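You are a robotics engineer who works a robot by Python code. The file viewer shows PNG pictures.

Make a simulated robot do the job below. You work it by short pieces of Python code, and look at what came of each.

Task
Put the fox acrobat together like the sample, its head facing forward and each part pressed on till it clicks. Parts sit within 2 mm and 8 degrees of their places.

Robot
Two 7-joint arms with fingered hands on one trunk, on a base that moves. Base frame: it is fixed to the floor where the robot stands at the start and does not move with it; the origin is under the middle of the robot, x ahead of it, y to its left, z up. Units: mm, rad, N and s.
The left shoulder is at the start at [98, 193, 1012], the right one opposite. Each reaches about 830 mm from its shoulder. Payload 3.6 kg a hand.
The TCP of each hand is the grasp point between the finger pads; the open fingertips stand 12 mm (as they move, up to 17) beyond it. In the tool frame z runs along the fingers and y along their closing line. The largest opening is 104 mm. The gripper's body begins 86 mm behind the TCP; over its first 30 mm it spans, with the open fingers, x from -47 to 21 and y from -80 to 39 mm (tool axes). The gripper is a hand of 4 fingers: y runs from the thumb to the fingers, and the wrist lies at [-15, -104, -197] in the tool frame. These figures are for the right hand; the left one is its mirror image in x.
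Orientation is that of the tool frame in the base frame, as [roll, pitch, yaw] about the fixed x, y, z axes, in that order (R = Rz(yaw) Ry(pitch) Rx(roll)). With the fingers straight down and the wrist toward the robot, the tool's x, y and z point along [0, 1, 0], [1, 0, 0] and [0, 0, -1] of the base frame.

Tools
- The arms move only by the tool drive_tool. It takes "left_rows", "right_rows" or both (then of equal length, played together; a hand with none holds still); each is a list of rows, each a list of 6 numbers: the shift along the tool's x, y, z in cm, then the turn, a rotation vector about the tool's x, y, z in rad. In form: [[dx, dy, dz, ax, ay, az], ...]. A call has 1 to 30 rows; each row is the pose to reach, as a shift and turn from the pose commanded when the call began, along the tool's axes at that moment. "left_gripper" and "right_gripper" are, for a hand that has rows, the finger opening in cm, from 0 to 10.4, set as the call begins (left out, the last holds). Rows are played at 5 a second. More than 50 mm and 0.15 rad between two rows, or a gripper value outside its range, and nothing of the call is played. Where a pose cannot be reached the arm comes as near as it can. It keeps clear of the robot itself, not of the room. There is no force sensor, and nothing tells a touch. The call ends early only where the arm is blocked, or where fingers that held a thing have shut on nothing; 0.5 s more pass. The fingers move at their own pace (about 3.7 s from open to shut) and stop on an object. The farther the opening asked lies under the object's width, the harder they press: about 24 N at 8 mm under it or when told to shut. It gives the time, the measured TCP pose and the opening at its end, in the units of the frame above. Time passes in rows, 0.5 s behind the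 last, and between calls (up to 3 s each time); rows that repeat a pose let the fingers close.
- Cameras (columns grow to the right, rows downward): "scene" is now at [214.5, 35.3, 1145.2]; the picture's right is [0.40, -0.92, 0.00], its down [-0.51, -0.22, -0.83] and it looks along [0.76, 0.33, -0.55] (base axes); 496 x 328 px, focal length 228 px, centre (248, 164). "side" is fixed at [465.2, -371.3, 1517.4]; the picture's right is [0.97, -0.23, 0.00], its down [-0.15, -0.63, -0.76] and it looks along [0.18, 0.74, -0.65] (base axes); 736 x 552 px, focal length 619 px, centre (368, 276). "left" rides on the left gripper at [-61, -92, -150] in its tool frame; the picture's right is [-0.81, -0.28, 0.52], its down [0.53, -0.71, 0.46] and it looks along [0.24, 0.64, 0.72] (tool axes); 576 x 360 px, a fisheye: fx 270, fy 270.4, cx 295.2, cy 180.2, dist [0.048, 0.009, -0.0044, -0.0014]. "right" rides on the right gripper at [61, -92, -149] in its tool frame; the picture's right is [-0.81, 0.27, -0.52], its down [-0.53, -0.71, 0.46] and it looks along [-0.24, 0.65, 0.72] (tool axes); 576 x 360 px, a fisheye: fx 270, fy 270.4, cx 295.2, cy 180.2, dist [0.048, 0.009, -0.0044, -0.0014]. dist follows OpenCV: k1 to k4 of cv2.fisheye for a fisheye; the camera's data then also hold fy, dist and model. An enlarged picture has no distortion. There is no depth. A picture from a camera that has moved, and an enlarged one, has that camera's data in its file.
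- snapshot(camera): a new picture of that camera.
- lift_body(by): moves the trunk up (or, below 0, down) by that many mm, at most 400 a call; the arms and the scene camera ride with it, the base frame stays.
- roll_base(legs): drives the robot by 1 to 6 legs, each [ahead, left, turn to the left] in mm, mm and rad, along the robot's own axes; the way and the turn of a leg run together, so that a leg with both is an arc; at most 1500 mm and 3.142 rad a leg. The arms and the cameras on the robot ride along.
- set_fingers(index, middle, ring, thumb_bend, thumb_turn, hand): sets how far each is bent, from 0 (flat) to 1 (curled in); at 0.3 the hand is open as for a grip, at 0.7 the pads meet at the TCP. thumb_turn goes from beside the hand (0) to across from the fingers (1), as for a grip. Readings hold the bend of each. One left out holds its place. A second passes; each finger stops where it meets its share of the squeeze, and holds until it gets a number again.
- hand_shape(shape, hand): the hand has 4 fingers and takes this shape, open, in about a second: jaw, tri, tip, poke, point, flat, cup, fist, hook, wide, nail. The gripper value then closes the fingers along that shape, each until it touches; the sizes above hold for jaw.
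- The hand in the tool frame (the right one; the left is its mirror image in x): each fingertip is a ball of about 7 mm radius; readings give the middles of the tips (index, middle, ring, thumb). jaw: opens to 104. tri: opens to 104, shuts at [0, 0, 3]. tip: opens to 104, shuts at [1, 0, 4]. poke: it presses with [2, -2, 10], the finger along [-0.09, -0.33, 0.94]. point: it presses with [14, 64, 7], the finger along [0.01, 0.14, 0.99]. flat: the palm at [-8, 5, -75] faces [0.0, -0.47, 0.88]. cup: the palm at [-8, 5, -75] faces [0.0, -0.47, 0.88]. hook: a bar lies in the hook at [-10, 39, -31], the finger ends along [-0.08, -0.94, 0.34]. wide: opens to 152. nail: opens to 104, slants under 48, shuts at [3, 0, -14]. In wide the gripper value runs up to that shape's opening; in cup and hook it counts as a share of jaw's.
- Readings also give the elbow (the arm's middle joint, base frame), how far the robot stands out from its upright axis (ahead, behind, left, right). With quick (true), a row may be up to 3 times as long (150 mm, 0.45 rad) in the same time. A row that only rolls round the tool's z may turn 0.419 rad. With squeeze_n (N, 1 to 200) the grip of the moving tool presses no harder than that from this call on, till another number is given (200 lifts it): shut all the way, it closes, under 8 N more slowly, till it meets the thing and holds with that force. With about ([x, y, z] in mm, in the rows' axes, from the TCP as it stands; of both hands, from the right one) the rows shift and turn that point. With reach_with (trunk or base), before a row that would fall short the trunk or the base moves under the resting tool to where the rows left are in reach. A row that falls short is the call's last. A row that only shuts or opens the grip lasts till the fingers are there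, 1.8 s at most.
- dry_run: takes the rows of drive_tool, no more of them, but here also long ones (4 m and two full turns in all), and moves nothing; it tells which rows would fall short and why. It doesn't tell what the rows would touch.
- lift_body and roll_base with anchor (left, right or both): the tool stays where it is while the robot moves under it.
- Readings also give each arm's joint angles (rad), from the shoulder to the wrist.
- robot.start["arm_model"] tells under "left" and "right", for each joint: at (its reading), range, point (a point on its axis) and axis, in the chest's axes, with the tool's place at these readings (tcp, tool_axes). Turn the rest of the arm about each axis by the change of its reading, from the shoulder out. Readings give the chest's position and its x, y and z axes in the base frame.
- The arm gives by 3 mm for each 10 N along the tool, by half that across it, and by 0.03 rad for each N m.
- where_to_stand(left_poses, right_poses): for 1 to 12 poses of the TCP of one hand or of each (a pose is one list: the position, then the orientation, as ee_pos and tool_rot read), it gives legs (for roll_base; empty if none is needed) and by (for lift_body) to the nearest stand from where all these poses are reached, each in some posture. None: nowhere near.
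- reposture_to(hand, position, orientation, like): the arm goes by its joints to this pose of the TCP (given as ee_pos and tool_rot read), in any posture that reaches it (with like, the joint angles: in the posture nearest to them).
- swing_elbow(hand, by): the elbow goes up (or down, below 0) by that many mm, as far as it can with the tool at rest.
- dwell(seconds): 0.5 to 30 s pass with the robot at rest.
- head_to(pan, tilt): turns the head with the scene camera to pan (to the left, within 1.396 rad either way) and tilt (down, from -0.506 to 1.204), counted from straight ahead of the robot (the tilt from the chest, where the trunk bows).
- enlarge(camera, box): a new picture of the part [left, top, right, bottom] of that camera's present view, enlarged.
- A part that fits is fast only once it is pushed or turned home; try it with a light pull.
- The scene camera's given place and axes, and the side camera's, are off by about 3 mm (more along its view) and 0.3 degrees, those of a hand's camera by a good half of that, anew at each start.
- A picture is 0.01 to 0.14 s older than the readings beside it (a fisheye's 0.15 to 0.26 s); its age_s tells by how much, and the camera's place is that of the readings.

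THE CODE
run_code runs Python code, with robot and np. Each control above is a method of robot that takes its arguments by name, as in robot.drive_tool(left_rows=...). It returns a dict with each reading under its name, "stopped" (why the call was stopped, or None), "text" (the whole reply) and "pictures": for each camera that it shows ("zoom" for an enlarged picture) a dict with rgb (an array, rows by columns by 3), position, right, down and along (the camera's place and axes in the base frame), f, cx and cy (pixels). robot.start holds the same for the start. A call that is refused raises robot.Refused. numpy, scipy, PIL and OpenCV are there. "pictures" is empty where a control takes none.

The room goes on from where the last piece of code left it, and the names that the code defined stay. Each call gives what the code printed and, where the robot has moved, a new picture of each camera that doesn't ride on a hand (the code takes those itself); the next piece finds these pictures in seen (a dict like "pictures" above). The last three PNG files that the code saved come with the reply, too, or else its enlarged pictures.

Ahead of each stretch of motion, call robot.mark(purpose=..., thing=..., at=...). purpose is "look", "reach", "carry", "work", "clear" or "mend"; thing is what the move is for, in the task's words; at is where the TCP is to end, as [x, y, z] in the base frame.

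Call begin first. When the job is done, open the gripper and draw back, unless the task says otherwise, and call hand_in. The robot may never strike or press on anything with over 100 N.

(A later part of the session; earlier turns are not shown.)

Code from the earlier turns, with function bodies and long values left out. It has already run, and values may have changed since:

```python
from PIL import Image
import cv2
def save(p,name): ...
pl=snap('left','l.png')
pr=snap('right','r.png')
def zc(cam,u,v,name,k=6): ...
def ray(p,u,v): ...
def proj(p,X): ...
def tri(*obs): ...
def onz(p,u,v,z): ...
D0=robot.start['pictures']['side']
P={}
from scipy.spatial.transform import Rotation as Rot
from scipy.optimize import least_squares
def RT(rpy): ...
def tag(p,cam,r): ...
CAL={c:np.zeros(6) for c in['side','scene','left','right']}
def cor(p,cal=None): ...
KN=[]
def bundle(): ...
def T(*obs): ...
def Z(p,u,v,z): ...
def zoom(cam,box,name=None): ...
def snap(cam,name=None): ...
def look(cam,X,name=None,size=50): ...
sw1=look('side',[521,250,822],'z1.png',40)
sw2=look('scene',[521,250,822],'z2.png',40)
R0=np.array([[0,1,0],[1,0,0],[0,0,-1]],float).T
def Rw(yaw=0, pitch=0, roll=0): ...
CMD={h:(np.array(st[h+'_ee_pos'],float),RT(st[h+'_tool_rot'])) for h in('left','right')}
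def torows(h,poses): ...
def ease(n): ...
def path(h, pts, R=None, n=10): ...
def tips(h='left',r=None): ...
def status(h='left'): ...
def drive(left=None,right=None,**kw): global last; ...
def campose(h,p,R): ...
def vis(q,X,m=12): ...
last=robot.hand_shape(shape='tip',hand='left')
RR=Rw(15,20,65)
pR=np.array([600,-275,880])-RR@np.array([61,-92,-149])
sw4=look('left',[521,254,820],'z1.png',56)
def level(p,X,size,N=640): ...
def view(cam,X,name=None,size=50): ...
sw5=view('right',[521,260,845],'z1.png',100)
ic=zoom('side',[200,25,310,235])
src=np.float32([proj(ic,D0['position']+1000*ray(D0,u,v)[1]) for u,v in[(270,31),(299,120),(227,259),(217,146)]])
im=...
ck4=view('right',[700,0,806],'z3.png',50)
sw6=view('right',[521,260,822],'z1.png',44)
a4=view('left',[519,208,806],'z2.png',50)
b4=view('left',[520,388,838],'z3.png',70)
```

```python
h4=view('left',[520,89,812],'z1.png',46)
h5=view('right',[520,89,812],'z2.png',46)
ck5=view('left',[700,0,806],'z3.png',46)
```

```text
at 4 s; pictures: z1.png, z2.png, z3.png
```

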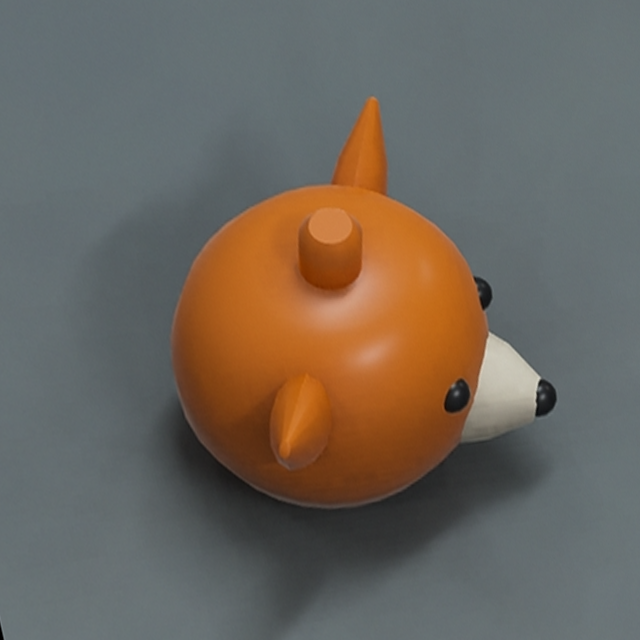

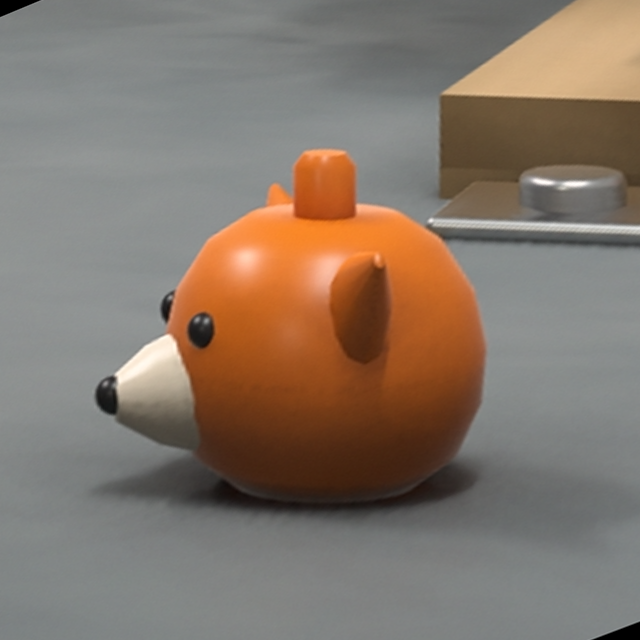

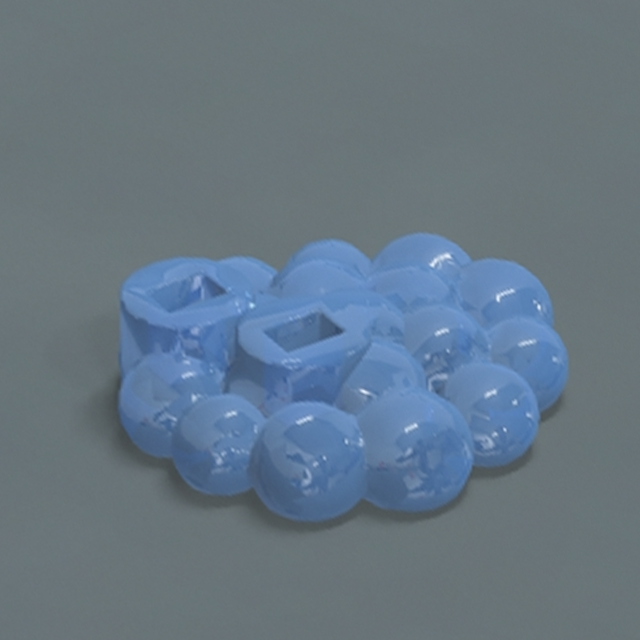

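```python
EX={}
def pkey(p): return (p['cam'],)+tuple(np.round(p['position'],1))
def cor(p,cal=None,ex=None):
    cal=CAL if cal is None else cal; ex=EX if ex is None else ex
    e=cal[p['cam']]+ex.get(pkey(p),0);Rm=p['Rm']
    dR=Rot.from_rotvec(Rm@e[3:]).as_matrix()
    q=dict(p);q['position']=np.array(p['position'])+Rm@e[:3]
    for k in('right','down','along'): q[k]=dR@np.array(p[k])
    return q
PX={}
def bundle():
    names=list(P);cams=list(CAL)
    keys=sorted({pkey(p) for n in names for p,_,_ in P[n] if p['cam']!='side'})
    n0=24+6*len(keys)
    X0=np.concatenate([np.concatenate([CAL[c] for c in cams]),np.zeros(6*len(keys))]+[T(*P[n])[0] for n in names])
    sig={'side':[2,2,4,.0035,.0035,.0035],'scene':[2,2,4,.0035,.0035,.0035],'left':[1.2,1.2,1.5,.002,.002,.002],'right':[1.2,1.2,1.5,.002,.002,.002]}
    def f(x):
        cal={c:x[6*i:6*i+6] for i,c in enumerate(cams)}
        ex={k:x[24+6*i:30+6*i] for i,k in enumerate(keys)}
        Xs={n:x[n0+3*i:n0+3+3*i] for i,n in enumerate(names)}
        res=[cal[c]/np.array(sig[c]) for c in cams]+[ex[k]/np.array([.25,.25,.25,.0008,.0008,.0008]) for k in keys]
        for n in names:
            for p,u,v in P[n]:
                o,d=ray(cor(p,cal,ex),u,v);w=Xs[n]-o
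                res.append((w-d*(w@d))/0.15)
        for p,u,v,X,s in KN:
            o,d=ray(cor(p,cal,ex),u,v);w=X-o
            res.append((w-d*(w@d))/s)
        z=lambda n:Xs[n][2]
        res.append(np.array([z('rackFL')-z('rackFR'),z('rackBL')-z('rackBR'),z('rackFL')-z('rackBL'),z('screw1')-z('screw2'),z('earL')-z('earR')])/0.1)
        return np.concatenate(res)
    s=least_squares(f,X0,x_scale='jac',max_nfev=8)
    for i,c in enumerate(cams): CAL[c]=s.x[6*i:6*i+6];print(c,CAL[c].round(4))
    for i,k in enumerate(keys): EX[k]=s.x[24+6*i:30+6*i];print(k[0],EX[k].round(4))
    for i,n in enumerate(names): PX[n]=s.x[n0+3*i:n0+3+3*i]
    print('cost',s.cost)
P['swtip']+=[(sw6,275.5,56),(sw4,378,109)]
P['rackFR']+=[(sw5,158,574),(a4,243,492),(h5,440,96)]
P['rackBR']+=[(sw6,416,571),(a4,272,134)]
P['rackBL']+=[(sw5,513,427)]
P['rackFL']+=[(b4,92,360)]
P['screw1']+=[(a4,412,345)]
P['neck']+=[(sw5,412,220),(b4,326,228)]
P['hpeg']+=[(h4,330,226),(h5,323,152)]
P['earL']+=[(h4,373,99),(h5,378,257)]
P['earR']+=[(h4,286,455)]
P['eyeL']+=[(h5,201,330)]
P['nose']+=[(h4,540,398),(h5,111,395)]
P['sockS']+=[(ck4,381,261),(ck5,187,293)]
P['sockB']+=[(ck4,289,280),(ck5,305,332)]
tp=tips();KN=[(sw5,226,169,tp[3],0.7),(sw5,438,172,tp[0],0.7)]
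print([proj(cor(sw5),tp[i]).round() for i in(3,0)])
bundle()
for k,v in P.items(): print(k,T(*v))
print([proj(cor(sw5),tp[i]).round() for i in(3,0)])
```

```text
[array([215., 169.]), array([434., 177.])]
side [-2.1234  0.2231  0.2565  0.0022 -0.0004  0.0007]
scene [-0.0451  0.0592  2.5211  0.0037  0.0021  0.0036]
left [-1.4198  1.554   1.3246  0.0001 -0.0004 -0.0014]
right [ 0.8082 -2.5441 -2.3078 -0.0001 -0.0059  0.0016]
left [ 0.2322  0.1033 -0.1843 -0.0008  0.      0.0004]
left [-0.2938 -0.0358  0.2211  0.0008 -0.0001 -0.0006]
right [-0.1435  0.0202 -0.2245 -0.      0.0005 -0.0004]
right [ 0.1786 -0.1306  0.1604  0.     -0.0014  0.0006]
scene [-0.0007  0.0009  0.0098  0.0002  0.0001  0.0002]
cost 69.62002066241388
nose (array([505.5,  80.5, 807.1]), [0.2, 0.0, 0.2, 0.2, 0.1])
earR (array([512.7, 101.4, 818.6]), [0.1, 0.3, 0.2, 0.2])
earL (array([526.5,  73.3, 818.7]), [0.1, 0.1, 0.1, 0.3, 0.1, 0.2])
hpeg (array([519.6,  87.6, 823.9]), [0.1, 0.1, 0.1, 0.1, 0.1])
eyeL (array([512.6,  78.8, 812.3]), [0.1, 0.1, 0.2, 0.1, 0.1])
sockS (array([706.5,   5.8, 808.7]), [0.0, 0.1, 0.2, 0.1, 0.1, 0.1])
sockB (array([697.4,   2.3, 808.6]), [0.1, 0.1, 0.0, 0.3, 0.2, 0.2])
swtip (array([521.3, 232.5, 840.7]), [0.0, 0.1, 0.1, 0.0, 0.0])
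hattop (array([380.7, 529.8, 811.7]), [0.1, 0.1])
rackFL (array([505.7, 421. , 810.1]), [0.1, 0.1, 0.2, 0.1])
rackBL (array([535.4, 420.4, 810.3]), [0.2, 0.4, 0.0, 0.3])
neck (array([519.6, 383.6, 854. ]), [0.1, 0.4, 0.3, 0.2, 0.0])
shat (array([646.9, 325.3, 902.1]), [0.1, 0.1])
snose (array([631.1, 324.9, 878.9]), [0.0, 0.0])
rackFR (array([503.6, 211.9, 809.9]), [0.2, 0.2, 0.4, 0.1, 0.2, 0.2])
rackBR (array([533.4, 211.5, 810. ]), [0.1, 0.1, 0.0, 0.1, 0.1])
screw1 (array([518.5, 199.7, 804.6]), [0.0, 0.1, 0.2, 0.1])
screw2 (array([649.1, 273.2, 804.4]), [0.2, 0.0, 0.1, 0.3])
blkFR (array([622.1, 286.4, 823.4]), [0.1, 0.1, 0.1])
[array([220., 159.]), array([440., 167.])]
at 4 s; pictures: none, as the robot has not moved
```

```python
from scipy.interpolate import CubicSpline
from scipy.spatial import cKDTree
def pinkmask(p,seed=None):
    a=cv2.GaussianBlur(np.asarray(p['rgb']).astype(np.float32),(0,0),1.0)
    s=(a[...,0]-a[...,1])/(a[...,0]+1)+ (a[...,2]-a[...,1])/(a[...,0]+1)*0.6
    m=((s>0.26)&(a[...,0]>110)).astype(np.uint8)
    m=cv2.morphologyEx(m,cv2.MORPH_CLOSE,np.ones((3,3)))
    if seed is not None:
        n,l=cv2.connectedComponents(m);m=(l==l[seed[1],seed[0]]).astype(np.uint8)
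    return m
def contour(m,step=4):
    cs,_=cv2.findContours(m,cv2.RETR_EXTERNAL,cv2.CHAIN_APPROX_NONE)
    return np.concatenate([c[::step,0] for c in cs]).astype(float)
def projN(pc,X):
    d=X-pc['position'];z=d@pc['along']
    return np.c_[pc['cx']+pc['f']*(d@pc['right'])/z,pc['cy']+pc.get('fy',pc['f'])*(d@pc['down'])/z]
def raysN(pc,uv):
    d=pc['along']+((uv[:,:1]-pc['cx'])/pc['f'])*pc['right']+((uv[:,1:]-pc['cy'])/pc.get('fy',pc['f']))*pc['down']
    return d/np.linalg.norm(d,axis=1)[:,None]
def silres(pc,D,S,r):
    w=S-pc['position'];t=D@w.T
    return (np.sqrt(np.maximum((w**2).sum(1)[None]-t**2,1e-9))-r[None]).min(1)
cFR=T((sw1,314,287),(sw2,177,225),(sw4,286,362),(sw6,266,446));cBR=T((sw1,363,279),(sw2,193,205),(sw4,270,324),(sw6,334,447));cFL=T((sw1,304,230),(sw2,132,209),(sw4,229,389))
print(cFR,cBR,cFL)
C0=(cBR[0]+cFL[0])/2;C0[2]=810;print(C0)
ctrl0=np.array([[0,0,1.5],[.7,1.7,5.4],[1.8,2.3,10],[3.5,.8,14.5],[5,-3,18],[6.3,-8,18.8],[6.3,-13,16],[5.4,-17.4,12.5],[4.3,-22.5,12],[3.3,-27.5,16.5],[2.8,-29.3,23],[2.5,-28.8,30.2]])
def swmodel(x,n=110):
    c=x[:36].reshape(-1,3);s=np.r_[0,np.cumsum(np.linalg.norm(np.diff(ctrl0,axis=0),axis=1))]
    sp=CubicSpline(s,c);t=np.linspace(0,s[-1],n);c=sp(t);d=sp(t,1)
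    nrm=np.c_[0*t,d[:,2],-d[:,1]];nrm/=np.linalg.norm(nrm,axis=1)[:,None]
    w=np.interp(t,np.linspace(0,s[-1],4),x[36:40]);r=np.interp(t,np.linspace(0,s[-1],3),x[40:43])
    S=np.concatenate([c+k*w[:,None]*nrm for k in(-1,-1/3,1/3,1)]);rr=np.tile(r,4)
    g=np.array([[a,b,z] for a in np.linspace(-1,1,9)*x[43] for b in np.linspace(-1,1,13)*x[44] for z in(.5,1.,x[45])])+[x[46],x[47],0]
    return np.r_[S,g],np.r_[rr,np.full(len(g),.5)],c,d
x0=np.r_[ctrl0.ravel(),1.6,2,2,1.5,1.4,1.4,1.4,2,3.2,1.5,0,0]
views=[(sw1,(400,200)),(sw2,(215,96)),(sw4,(200,260)),(sw6,(300,320))]
obs=[]
for p,sd_ in views:
    uv=contour(pinkmask(p,sd_),5)
    if p is sw6: uv=uv[uv[:,0]<392]
    obs.append((cor(p),uv,raysN(cor(p),uv)))
Rrack=Rot.from_euler('z',-0.57,degrees=True).as_matrix()
def f(x):
    S,r,c,d=swmodel(x);S=S@Rrack.T+C0
    return np.concatenate([silres(pc,D,S,r) for pc,uv,D in obs]+[(x-x0)*0.15])
s=least_squares(f,x0,loss='soft_l1',f_scale=.2,max_nfev=15);SWX=s.x
print(s.cost,np.std(s.fun),SWX[:36].reshape(-1,3).round(2),SWX[36:].round(2))
S,r,c,d=swmodel(SWX)
for i in range(0,62,3):
    t=d[i]/np.linalg.norm(d[i]);b=np.array([0,t[2],-t[1]]);n=np.cross(b,t);n/=np.linalg.norm(n)
    print(c[i].round(1),'normal',n.round(2),'pitch',np.degrees(np.arcsin(-n[2])).round(1),'yaw',np.degrees(np.arctan2(n[1],n[0])).round(1))
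ims=[]
for pc,uv,D in obs:
    im=np.asarray(pc['rgb']).astype(np.uint8).copy()
    for u,v in uv: cv2.circle(im,(int(u),int(v)),1,(0,255,255),-1)
    for u,v in projN(pc,S[:440]@Rrack.T+C0): cv2.circle(im,(int(u),int(v)),1,(0,0,255),-1)
    ims.append(cv2.resize(im,(int(im.shape[1]*450/im.shape[0]),450)))
Image.fromarray(np.hstack(ims)).save('z1.png')
```

```text
(array([516.6, 257.8, 811.8]), [0.2, 0.2, 0.2, 0.1]) (array([521.1, 257.9, 811.6]), [0.2, 0.0, 0.2, 0.3]) (array([516.6, 264.6, 812.3]), [0.1, 0.0, 0.0])
[518.85 261.25 810.  ]
2.6338505901733287 0.08839026418642904 [[  0.28  -0.35   2.06]
 [  0.73   1.03   5.74]
 [  1.3    2.06  10.01]
 [  2.76   0.31  14.27]
 [  4.82  -3.38  17.76]
 [  6.38  -8.04  19.11]
 [  6.31 -13.12  16.6 ]
 [  5.08 -17.5   12.96]
 [  3.83 -22.6   12.38]
 [  2.97 -27.54  16.82]
 [  2.69 -29.08  22.87]
 [  2.73 -28.61  30.04]] [1.6  1.57 1.64 1.64 1.7  1.29 1.14 1.96 3.14 2.07 0.07 0.21]
[ 0.3 -0.4  2.1] normal [ 0.98 -0.04 -0.19] pitch 10.8 yaw -2.4
[0.5 0.1 3.5] normal [ 0.99 -0.04 -0.11] pitch 6.3 yaw -2.4
[0.7 0.7 5. ] normal [ 1.   -0.03 -0.08] pitch 4.4 yaw -1.9
[0.8 1.3 6.5] normal [ 1.   -0.03 -0.08] pitch 4.6 yaw -1.8
[1.  1.8 8. ] normal [ 0.99 -0.03 -0.12] pitch 6.7 yaw -1.7
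[1.2 2.1 9.5] normal [ 0.98 -0.01 -0.19] pitch 10.9 yaw -0.4
[ 1.6  1.9 11.1] normal [ 0.96  0.06 -0.26] pitch 14.9 yaw 3.7
[ 2.   1.4 12.5] normal [ 0.95  0.14 -0.28] pitch 16.4 yaw 8.2
[ 2.6  0.5 13.9] normal [ 0.94  0.19 -0.29] pitch 16.7 yaw 11.7
[ 3.2 -0.4 15.2] normal [ 0.93  0.24 -0.28] pitch 16.3 yaw 14.6
[ 3.9 -1.6 16.4] normal [ 0.92  0.28 -0.26] pitch 14.9 yaw 16.9
[ 4.6 -2.8 17.4] normal [ 0.93  0.31 -0.22] pitch 12.5 yaw 18.3
[ 5.2 -4.2 18.3] normal [ 0.94  0.32 -0.16] pitch 9.2 yaw 18.6
[ 5.8 -5.7 18.9] normal [ 0.95  0.3  -0.09] pitch 5.0 yaw 17.2
[ 6.2 -7.3 19.1] normal [ 0.97  0.22 -0.01] pitch 0.5 yaw 12.9
[ 6.5 -8.9 19. ] normal [1.   0.1  0.02] pitch -1.4 yaw 5.5
[  6.6 -10.5  18.4] normal [ 1.   -0.01 -0.  ] pitch 0.2 yaw -0.4
[  6.5 -12.   17.5] normal [ 1.   -0.07 -0.05] pitch 2.9 yaw -4.2
[  6.3 -13.4  16.4] normal [ 0.99 -0.11 -0.1 ] pitch 5.8 yaw -6.6
[  5.9 -14.7  15.2] normal [ 0.98 -0.15 -0.14] pitch 8.0 yaw -8.4
[  5.6 -15.9  14. ] normal [ 0.97 -0.18 -0.15] pitch 8.6 yaw -10.6
at 4 s; pictures: none, as the robot has not moved
```

```python
def pose_of(s):
    s0={'left':pl,'right':pr}[s['cam']]
    A=lambda p:Rot.from_matrix(np.array([p['right'],p['down'],p['along']]).T).as_matrix()
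    M=A(s)@A(s0).T
    return s['position']+M@(s0['tcp']-s0['position']),M@s0['Rm']
def now(h='left'): return pose_of(snap(h))
def ang(R): return Rot.from_matrix(R@R0.T).as_euler('xyz',degrees=True).round(2)
p,R=now();print('now',p.round(1),ang(R),last['left_ee_pos'])
Rg=Rw(5.5,13)
G=C0+Rrack@np.array([2.0,1.4,12.6]);pg=G-Rg@np.array([-0.4,0,4.2]);print(pg)
Rp=Rot.from_euler('z',-7,degrees=True).as_matrix()@Rg
for tgt,RX in[(pg,Rg),(pg+[0,0,45],Rg),([709,7,865],Rp),([709,7,822],Rp)]:
    print(robot.dry_run(left_rows=torows('left',path('left',[tgt],RX,10)))['text'].split('\n')[0])
```

```text
now [521.3 263.4 870.4] [ 0.04 -0.02 -0.26] [522.0, 263.3, 871.5]
[521.76593501 263.11874731 826.69235427]
every row is in reach
every row is in reach
every row is in reach
every row is in reach
at 4 s; pictures: scene, side
```

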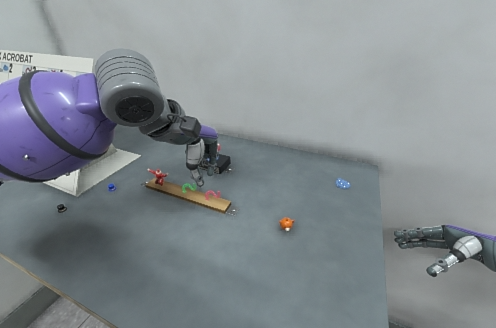

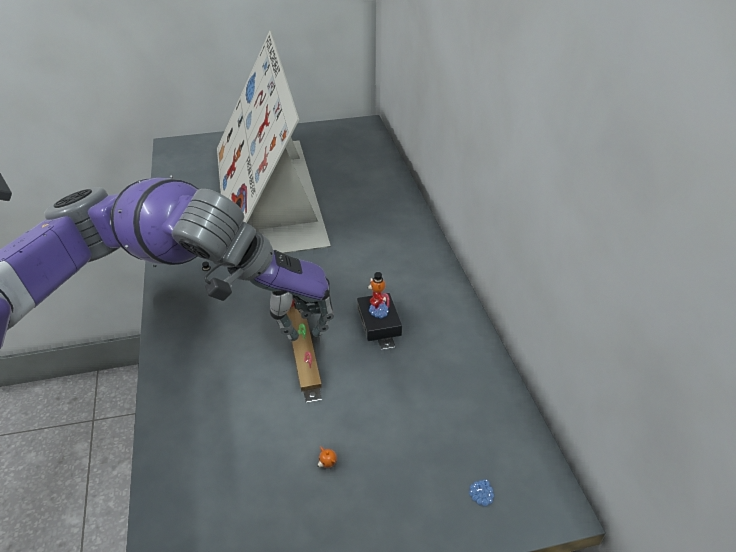

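```python
def status(h='left'):
    r=last;p,R=now(h)
    print('t',r['clock'],'stopped',r['stopped'],h,'pos',p.round(1),'(end',r[h+'_ee_pos'],') cmd',CMD[h][0].round(1),'rpy',ang(R),'cmd',ang(CMD[h][1]),'open',r[h+'_opening'],r[h+'_shape'],r[h+'_bend'])
    ft=np.array(r[h+'_fingertips'])
    print('  tips tool',ft[[0,3]].tolist(),'world',(p+ft[[0,3]]@R.T).round(1).tolist(),'chest',r['chest position'])
    global POSE;POSE=(p,R)
err=now()[0]-CMD['left'][0]
robot.mark(purpose='reach',thing='pink swirl',at=pg.round(1).tolist())
ps=path('left',[pg-err+[5,0,22],pg-err+[0,0,0.4]],Rg,8)
drive(left=ps,left_gripper=1.2)
g1=view('right',[521,262,824],'z1.png',50);g2=view('scene',[521,260,824],'z2.png',60);g3=view('left',[521,260,822],'z3.png',56)
```

```text
t 6.5 stopped None left pos [522.  263.1 825.4] (end [522.9, 263.6, 826.2] ) cmd [522.4 263.7 826.7] rpy [ 0.01 13.1   5.7 ] cmd [ 0.  13.   5.5] open 10.7 tip [0.64, 0.93, 0.95, 0.66, 1.0]
  tips tool [[-0.8, 14.0, 3.9], [0.0, -14.2, 2.9]] world [[534.8, 263.6, 818.4], [507.6, 261.7, 825.8]] chest [83.0, -0.3, 1024.2]
at 6 s; pictures: scene, side, z1.png, z2.png, z3.png
```

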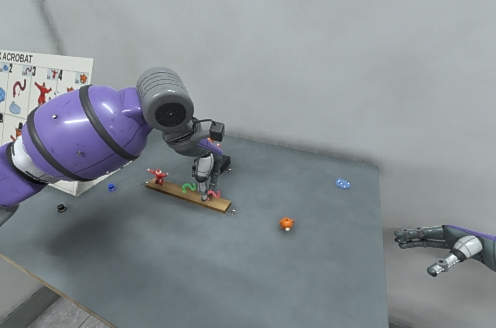

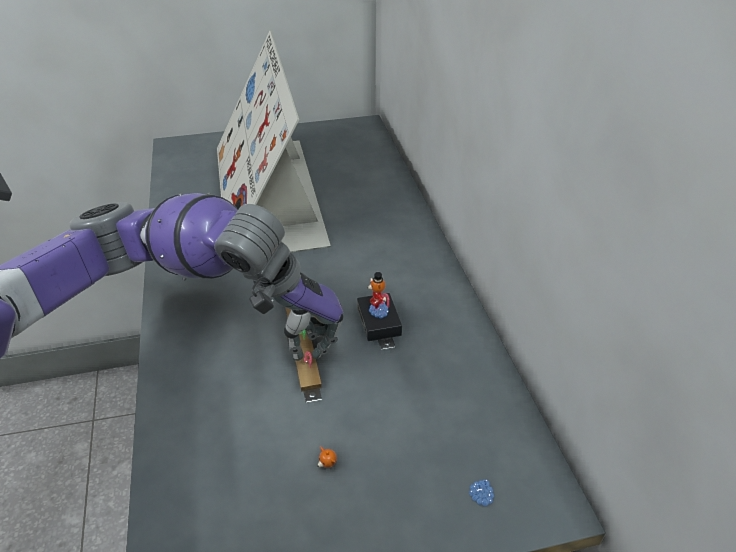

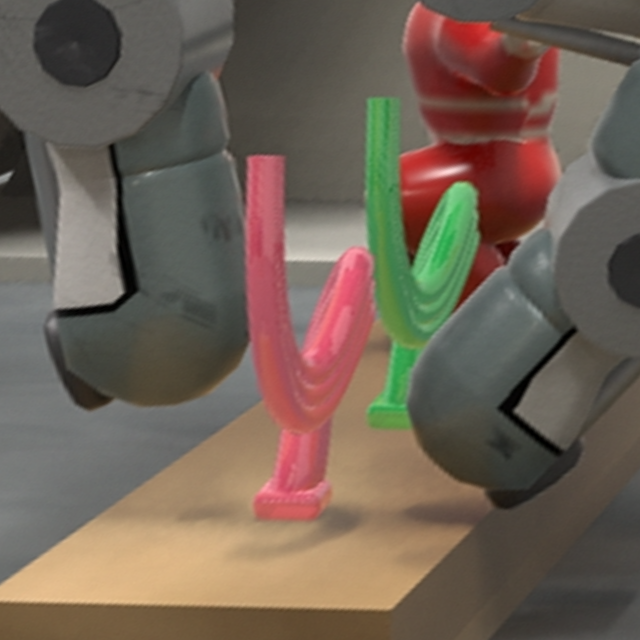

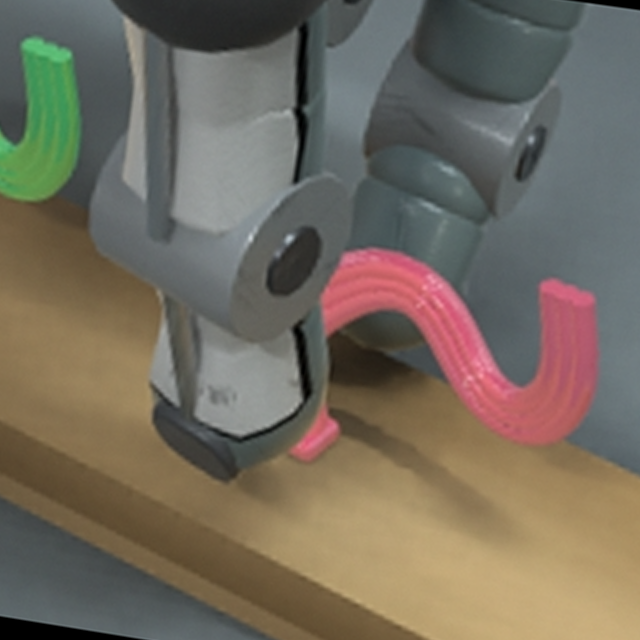

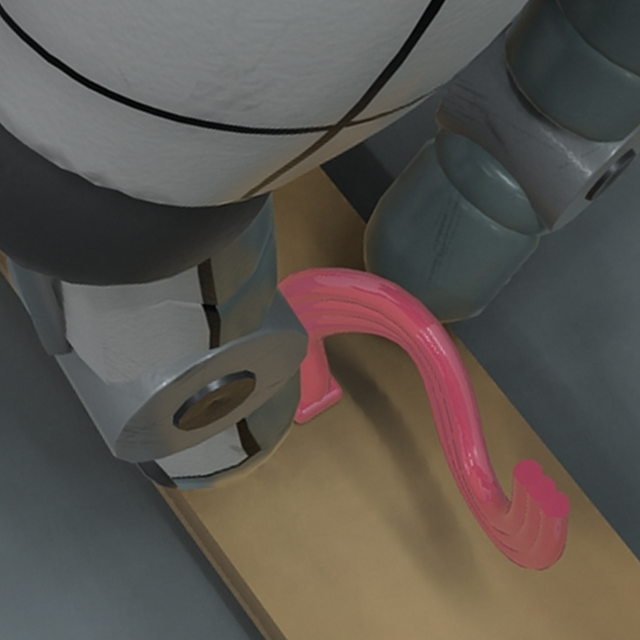

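```python
def rel(d,n=3,R=None,hold=0,**kw):
    ps=path('left',[CMD['left'][0]+np.array(d,float)],R,n)
    return drive(left=ps+[ps[-1]]*hold,**kw)
rel([-0.3,0,1.4],1,hold=6,left_gripper=0,squeeze_n=7)
print(last['text'])
g1=view('right',[521,262,824],'z1.png',50);g2=view('scene',[521,260,824],'z2.png',60);g3=view('left',[521,260,822],'z3.png',56)
```

```text
t 8.0 stopped None left pos [521.8 262.8 827.1] (end [522.9, 264.0, 828.4] ) cmd [522.1 263.7 828.1] rpy [ 0.13 13.04  5.66] cmd [ 0.  13.   5.5] open 0.0 tip [0.68, 0.98, 1.0, 0.7, 1.0]
  tips tool [[-0.6, 7.7, 3.8], [0.3, -8.3, 3.0]] world [[528.5, 262.9, 821.7], [513.1, 262.3, 826.1]] chest [83.0, -0.3, 1024.2]
clock: 8.0
left_ee_pos: [522.9, 264.0, 828.4]
left_tool_rot: [-2.913, -0.001, 1.668]
left_opening: 0.0
left_shape: tip
left_bend: [0.68, 0.98, 1.0, 0.7, 1.0]
left_fingertips: [[-0.6, 7.7, 3.8], [8.7, -3.2, -55.4], [25.0, -5.9, -62.2], [0.3, -8.3, 3.0]]
left_joint angles: [1.735, 1.056, -0.853, 1.988, 1.134, -1.656, 0.848]
left_elbow: [260.4, 455.5, 948.9]
right_ee_pos: [617.9, -159.3, 736.7]
right_tool_rot: [-2.431, -1.021, 1.201]
right_opening: 103.2
right_shape: jaw
right_bend: [0.3, 0.3, 0.3, 0.3, 0.97]
right_fingertips: [[6.4, 58.2, 3.0], [-11.7, 59.1, 3.9], [-29.4, 58.7, 0.6], [0.0, -59.0, 1.5]]
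right_joint angles: [1.473, 0.641, -0.635, 1.033, -1.295, 1.244, -2.871]
right_elbow: [305.7, -363.9, 851.9]
left joints allow a turn about the tool's z of: [2.443, -2.618]
trunk travel left (down, up): [-240.0, 297.0]
robot x, y, heading: [2.1, 0.1, -0.0]
stands out: [701.0, 293.0, 530.0, 457.0]
chest position: [83.0, -0.3, 1024.2]
chest axes: [[0.7954, 0.0, -0.6061], [0.0, 1.0, 0.0], [0.6061, 0.0, 0.7954]]
head pan, tilt: [0.408, 0.588]
at 8 s; pictures: scene, side, z1.png, z2.png, z3.png
```

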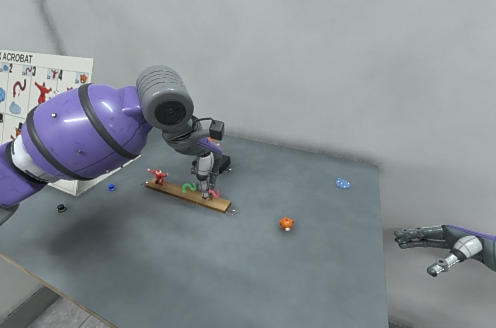

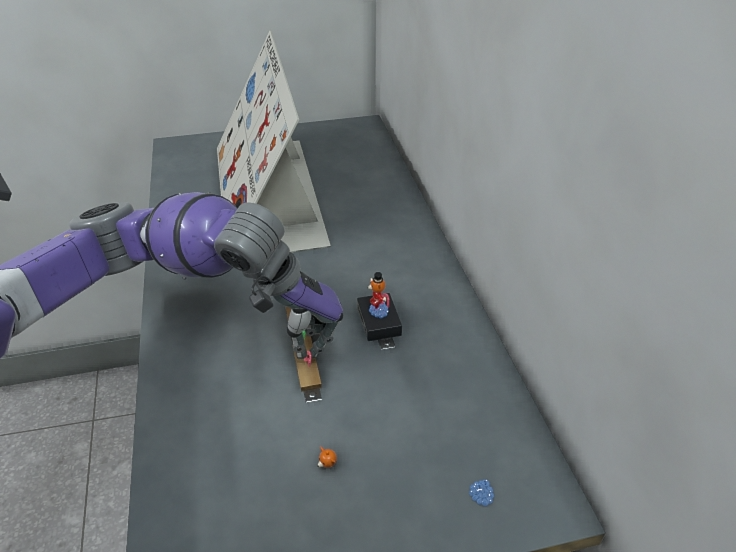

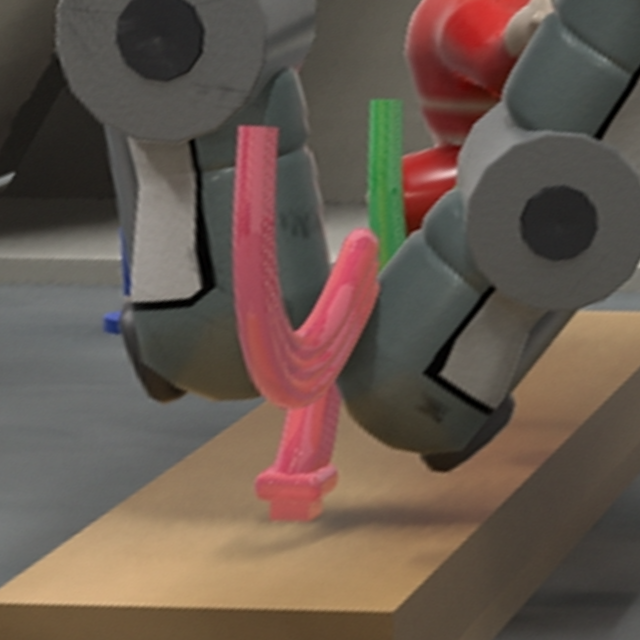

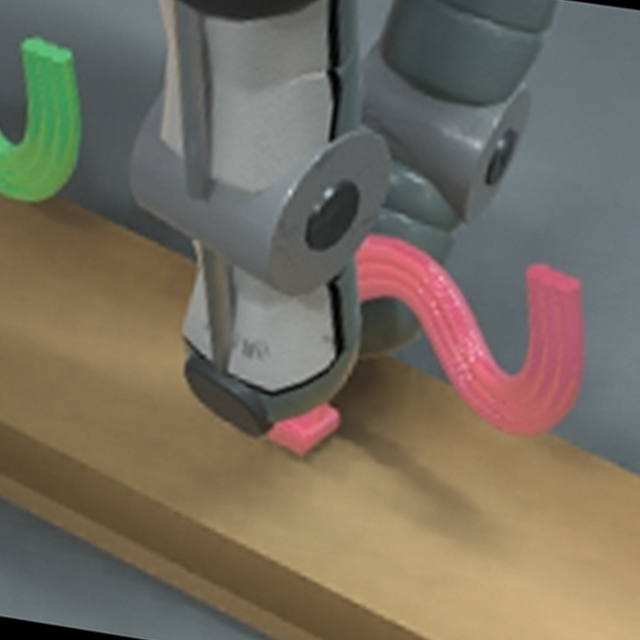

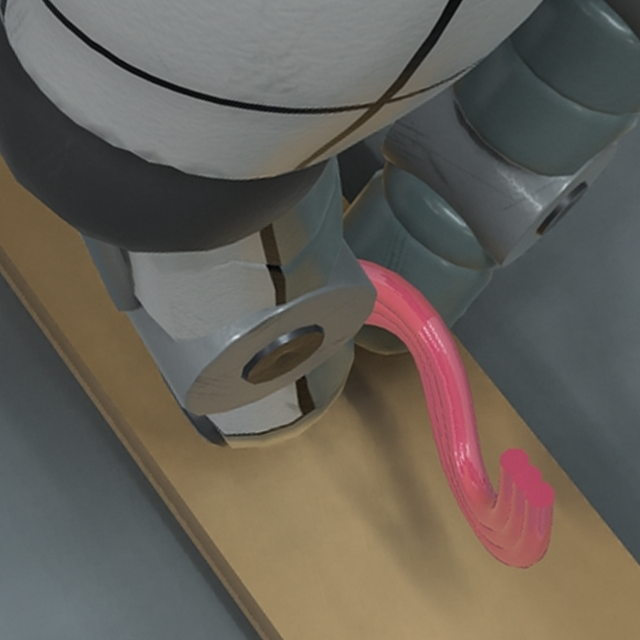

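```python
def pose_of(s):
    s0={'left':pl,'right':pr}[s['cam']]
    A=lambda p:Rot.from_matrix(np.array([p['right'],p['down'],p['along']]).T).as_matrix()
    R=A(s)@A(s0).T@s0['Rm']
    return s['position']-R@np.array([-61.3 if s['cam']=='left' else 61.3,-91.8,-149.5]),R
robot.mark(purpose='carry',thing='pink swirl',at=[709,7,824])
rel([0,0,22],5,left_gripper=0,squeeze_n=20)
g1=view('right',[521,256,843],'z1.png',50);g2=view('scene',[521,254,843],'z2.png',60);g3=view('left',[521,254,846],None,56);g4=view('side',[521,254,843],'z3.png',56)
```

```text
t 9.5 stopped None left pos [522.2 262.9 850.3] (end [521.6, 262.4, 849.7] ) cmd [522.1 263.7 850.1] rpy [ 0.14 13.14  5.66] cmd [ 0.  13.   5.5] open 0.0 tip [0.69, 1.0, 1.0, 0.7, 1.0]
  tips tool [[-0.6, 7.7, 3.8], [0.0, -7.1, 2.7]] world [[528.8, 263.0, 844.8], [514.7, 262.2, 849.3]] chest [83.0, -0.3, 1024.2]
at 9 s; pictures: scene, side, z1.png, z2.png, z3.png
```

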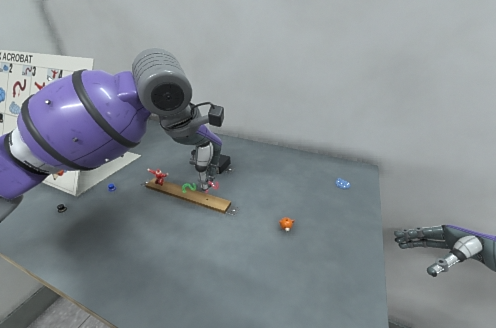

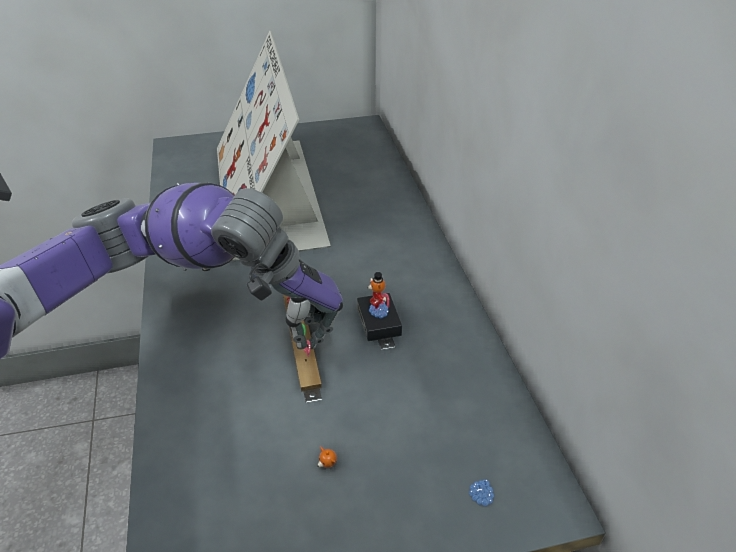

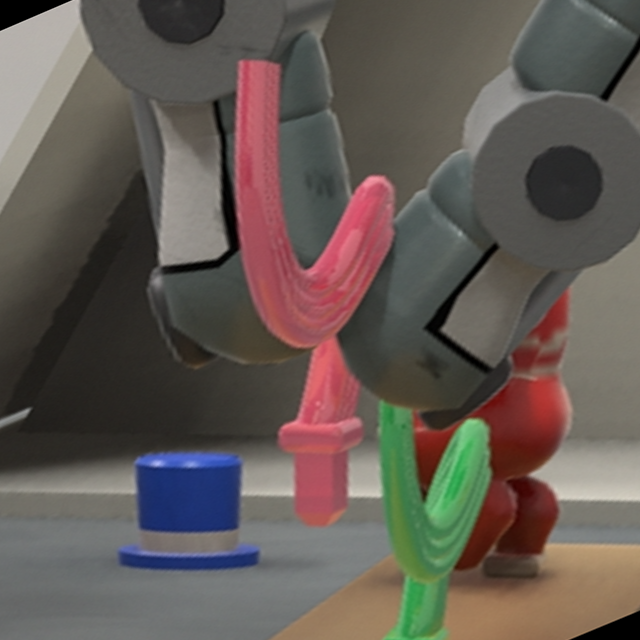

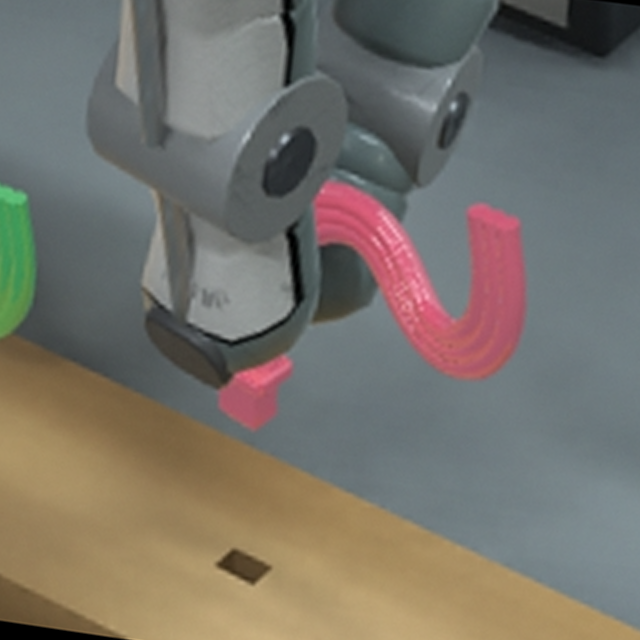

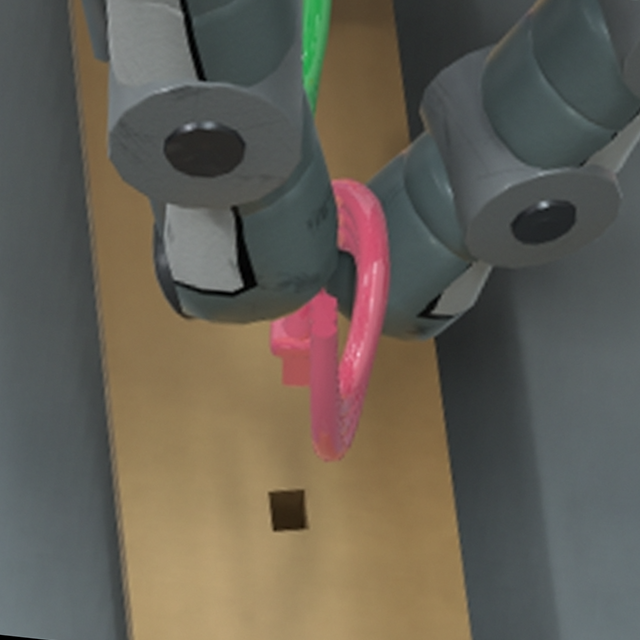

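```python
print('rack socket',T((g4,288.5,510.5),(g2,244,566)),Z(g4,288.5,510.5,810),Z(g2,244,566,810),[Z(g4,*uv,810) for uv in[(269,491),(304,490),(308,529),(273,531)]])
SW,SWr,_,_=swmodel(SWX)
pegc=np.array([SWX[46],SWX[47],0])
pg_=np.array([[a,b,z] for a in np.linspace(-1.35,1.35,7) for b in np.linspace(-2.1,2.1,11) for z in np.linspace(-4.9,0,14) if abs(a)>1.3 or abs(b)>2]+[[a,b,-5.7] for a in np.linspace(-.6,.6,3) for b in np.linspace(-1.35,1.35,7)])+pegc
SW=np.r_[SW,pg_]-pegc;SWr=np.r_[SWr,np.full(len(pg_),.3)]
def fitswirl(pics,X0,Rin,name='z1.png'):
    ob=[]
    for p in pics:
        pc=cor(p);uv=contour(pinkmask(p),4);D=raysN(pc,uv)
        k=abs(silres(pc,D,SW@Rin.T+X0,SWr))<3.5
        ob.append((pc,uv[k],D[k]))
    def f(x):
        S=SW@(Rot.from_rotvec(x[3:6]/30).as_matrix()@Rin).T+X0+x[:3];out=[]
        for i,(pc,uv,D) in enumerate(ob):
            o=x[6+2*i]*pc['right']+x[7+2*i]*pc['down']
            out+= [silres(pc,D,S+o,SWr),x[6+2*i:8+2*i]*(1.0 if pc['cam']=='side' else .15)]
        return np.concatenate(out)
    x=np.zeros(6+2*len(pics))
    for fs in(1.,.3,.12): x=least_squares(f,x,loss='cauchy',f_scale=fs,max_nfev=20,diff_step=None).x
    R=Rot.from_rotvec(x[3:6]/30).as_matrix()@Rin;X=X0+x[:3]
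    print('swirl seat',X.round(2),'rpy',Rot.from_matrix(R).as_euler('xyz',degrees=True).round(1),'offs',x[6:].round(2),'med',np.median(abs(f(x))).round(3))
    if name:
        ims=[]
        for i,(pc,uv,D) in enumerate(ob):
            im=np.asarray(pc['rgb']).astype(np.uint8).copy();S=SW@R.T+X+x[6+2*i]*pc['right']+x[7+2*i]*pc['down']
            m=np.zeros(im.shape[:2],np.uint8);sc=pc['f']/np.linalg.norm(X-pc['position'])
            for (u,v),r in zip(projN(pc,S),SWr): cv2.circle(m,(int(round(u)),int(round(v))),int(round(r*sc)),1,-1)
            cv2.drawContours(im,cv2.findContours(m,cv2.RETR_LIST,cv2.CHAIN_APPROX_NONE)[0],-1,(255,255,0),1);ims.append(cv2.resize(im,(480,480)))
        while len(ims)<4: ims.append(ims[0]*0)
        Image.fromarray(np.vstack([np.hstack(ims[:2]),np.hstack(ims[2:4])])).save(name)
    return X,R
Xs,Rs=fitswirl([g1,g2,g3,g4],np.array([520.3,261,835.]),Rot.from_euler('z',-4,degrees=True).as_matrix(),'fit.png')
```

```text
rack socket (array([518.9, 261.7, 809.7]), [0.0, 0.0]) [518.9 261.5 810. ] [518.7 261.6 810. ] [array([517.3, 264. , 810. ]), array([520.5, 263.8, 810. ]), array([520.4, 259.1, 810. ]), array([517.3, 259.1, 810. ])]
swirl seat [520.03 261.48 833.83] rpy [-1.8 -0.  -6.5] offs [ 0.24  1.63 -0.33  0.2  -0.3   0.38  0.   -0.01] med 0.058
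at 9 s; pictures: fit.png
```

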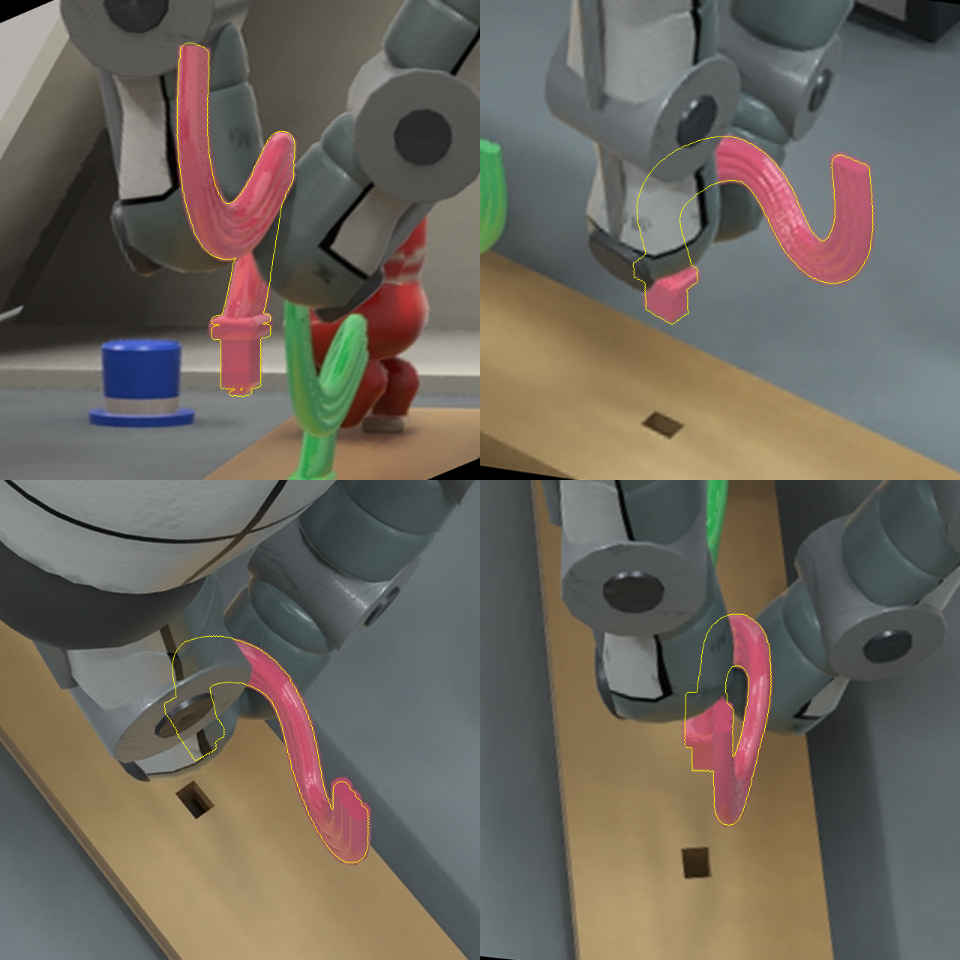

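```python
def ortho(p,C,size=24,N=480,yaw=0):
    pc=cor(p);k=size/N
    Rz=Rot.from_euler('z',yaw,degrees=True).as_matrix()
    pts=np.array([[0,0],[N,0],[N,N],[0,N]],float)
    W=np.array([Rz@[-(v-N/2)*k,-(u-N/2)*k,0] for u,v in pts])+C
    Hm=cv2.getPerspectiveTransform(np.float32(pts),np.float32(projN(pc,W)))
    return cv2.warpPerspective(np.asarray(p['rgb']).astype(np.uint8),Hm,(N,N),flags=cv2.INTER_CUBIC|cv2.WARP_INVERSE_MAP)
ck6=view('side',[702,4,808.6],None,24)
Cc=(PX['sockS']+PX['sockB'])/2
ims=[ortho(p,Cc,18,540) for p in(ck6,ck5)]
ims=[np.clip((i.astype(float)-[60,90,130])*2.2,0,255).astype(np.uint8) for i in ims]
Image.fromarray(np.hstack(ims)).save('z1.png');print(Cc,PX['sockS'],PX['sockB'])
```

```text
[701.94174      4.02721989 808.64239592] [706.52726088   5.78320719 808.67736415] [697.35621913   2.2712326  808.60742768]
at 9 s; pictures: z1.png
```

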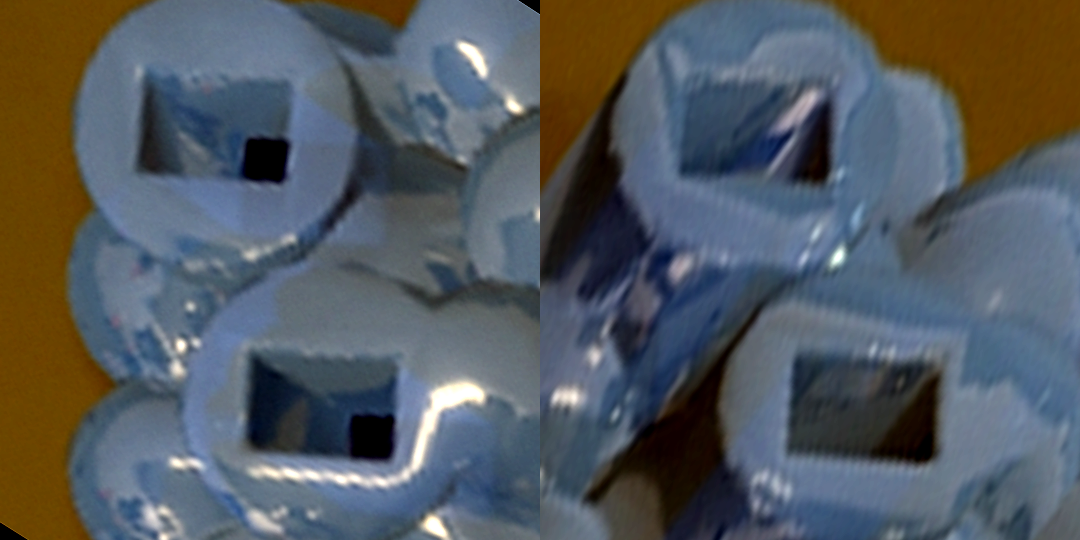

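```python
Rz=lambda a:Rot.from_euler('z',a,degrees=True).as_matrix()
def target(X,R,Xt,Rt):
    p,Rc=CMD['left'];M=Rt@R.T
    return np.array(Xt)+M@(p-X),M@Rc
SS=np.array([706.65,5.8,808.65]);SB=np.array([697.4,2.3,808.62]);cy=-4.1
pt,Rt=target(Xs,Rs,SS+[0,0,10],Rz(cy));print(pt,ang(Rt))
robot.mark(purpose='carry',thing='pink swirl',at=(pt-[0,0,10]).round(1).tolist())
p0=CMD['left'][0]
drive(left=path('left',[p0+[20,-30,35],pt+[0,0,60],pt],Rt,15))
def four(X,size=50,names=('z1.png','z2.png',None,'z3.png')):
    return [view(c,X,n,size) for c,n in zip(('right','scene','left','side'),names)]
g=four(SS+[0,-10,17],60)
Xs,Rs=fitswirl(g,SS+[0,0,10],Rz(cy),None)
```

```text
[708.64283337   7.55507745 834.98413857] [ 1.85 12.64  8.27]
t 12.8 stopped None left pos [707.3   8.9 835.4] (end [709.1, 7.8, 835.8] ) cmd [708.6   7.6 835. ] rpy [ 1.74 12.73  8.13] cmd [ 1.85 12.64  8.27] open 0.0 tip [0.71, 1.0, 1.0, 0.72, 1.0]
  tips tool [[-1.4, 4.3, 3.1], [3.0, -2.5, 0.9]] world [[711.0, 8.1, 831.4], [704.3, 11.5, 835.2]] chest [83.0, -0.4, 1024.6]
swirl seat [706.9    5.06 815.57] rpy [-21.5   4.7  -8.4] offs [ 0.76 -3.79 -0.45 -0.31 -0.87  0.75  0.02  0.01] med 0.658
at 13 s; pictures: scene, side, z1.png, z2.png, z3.png
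```

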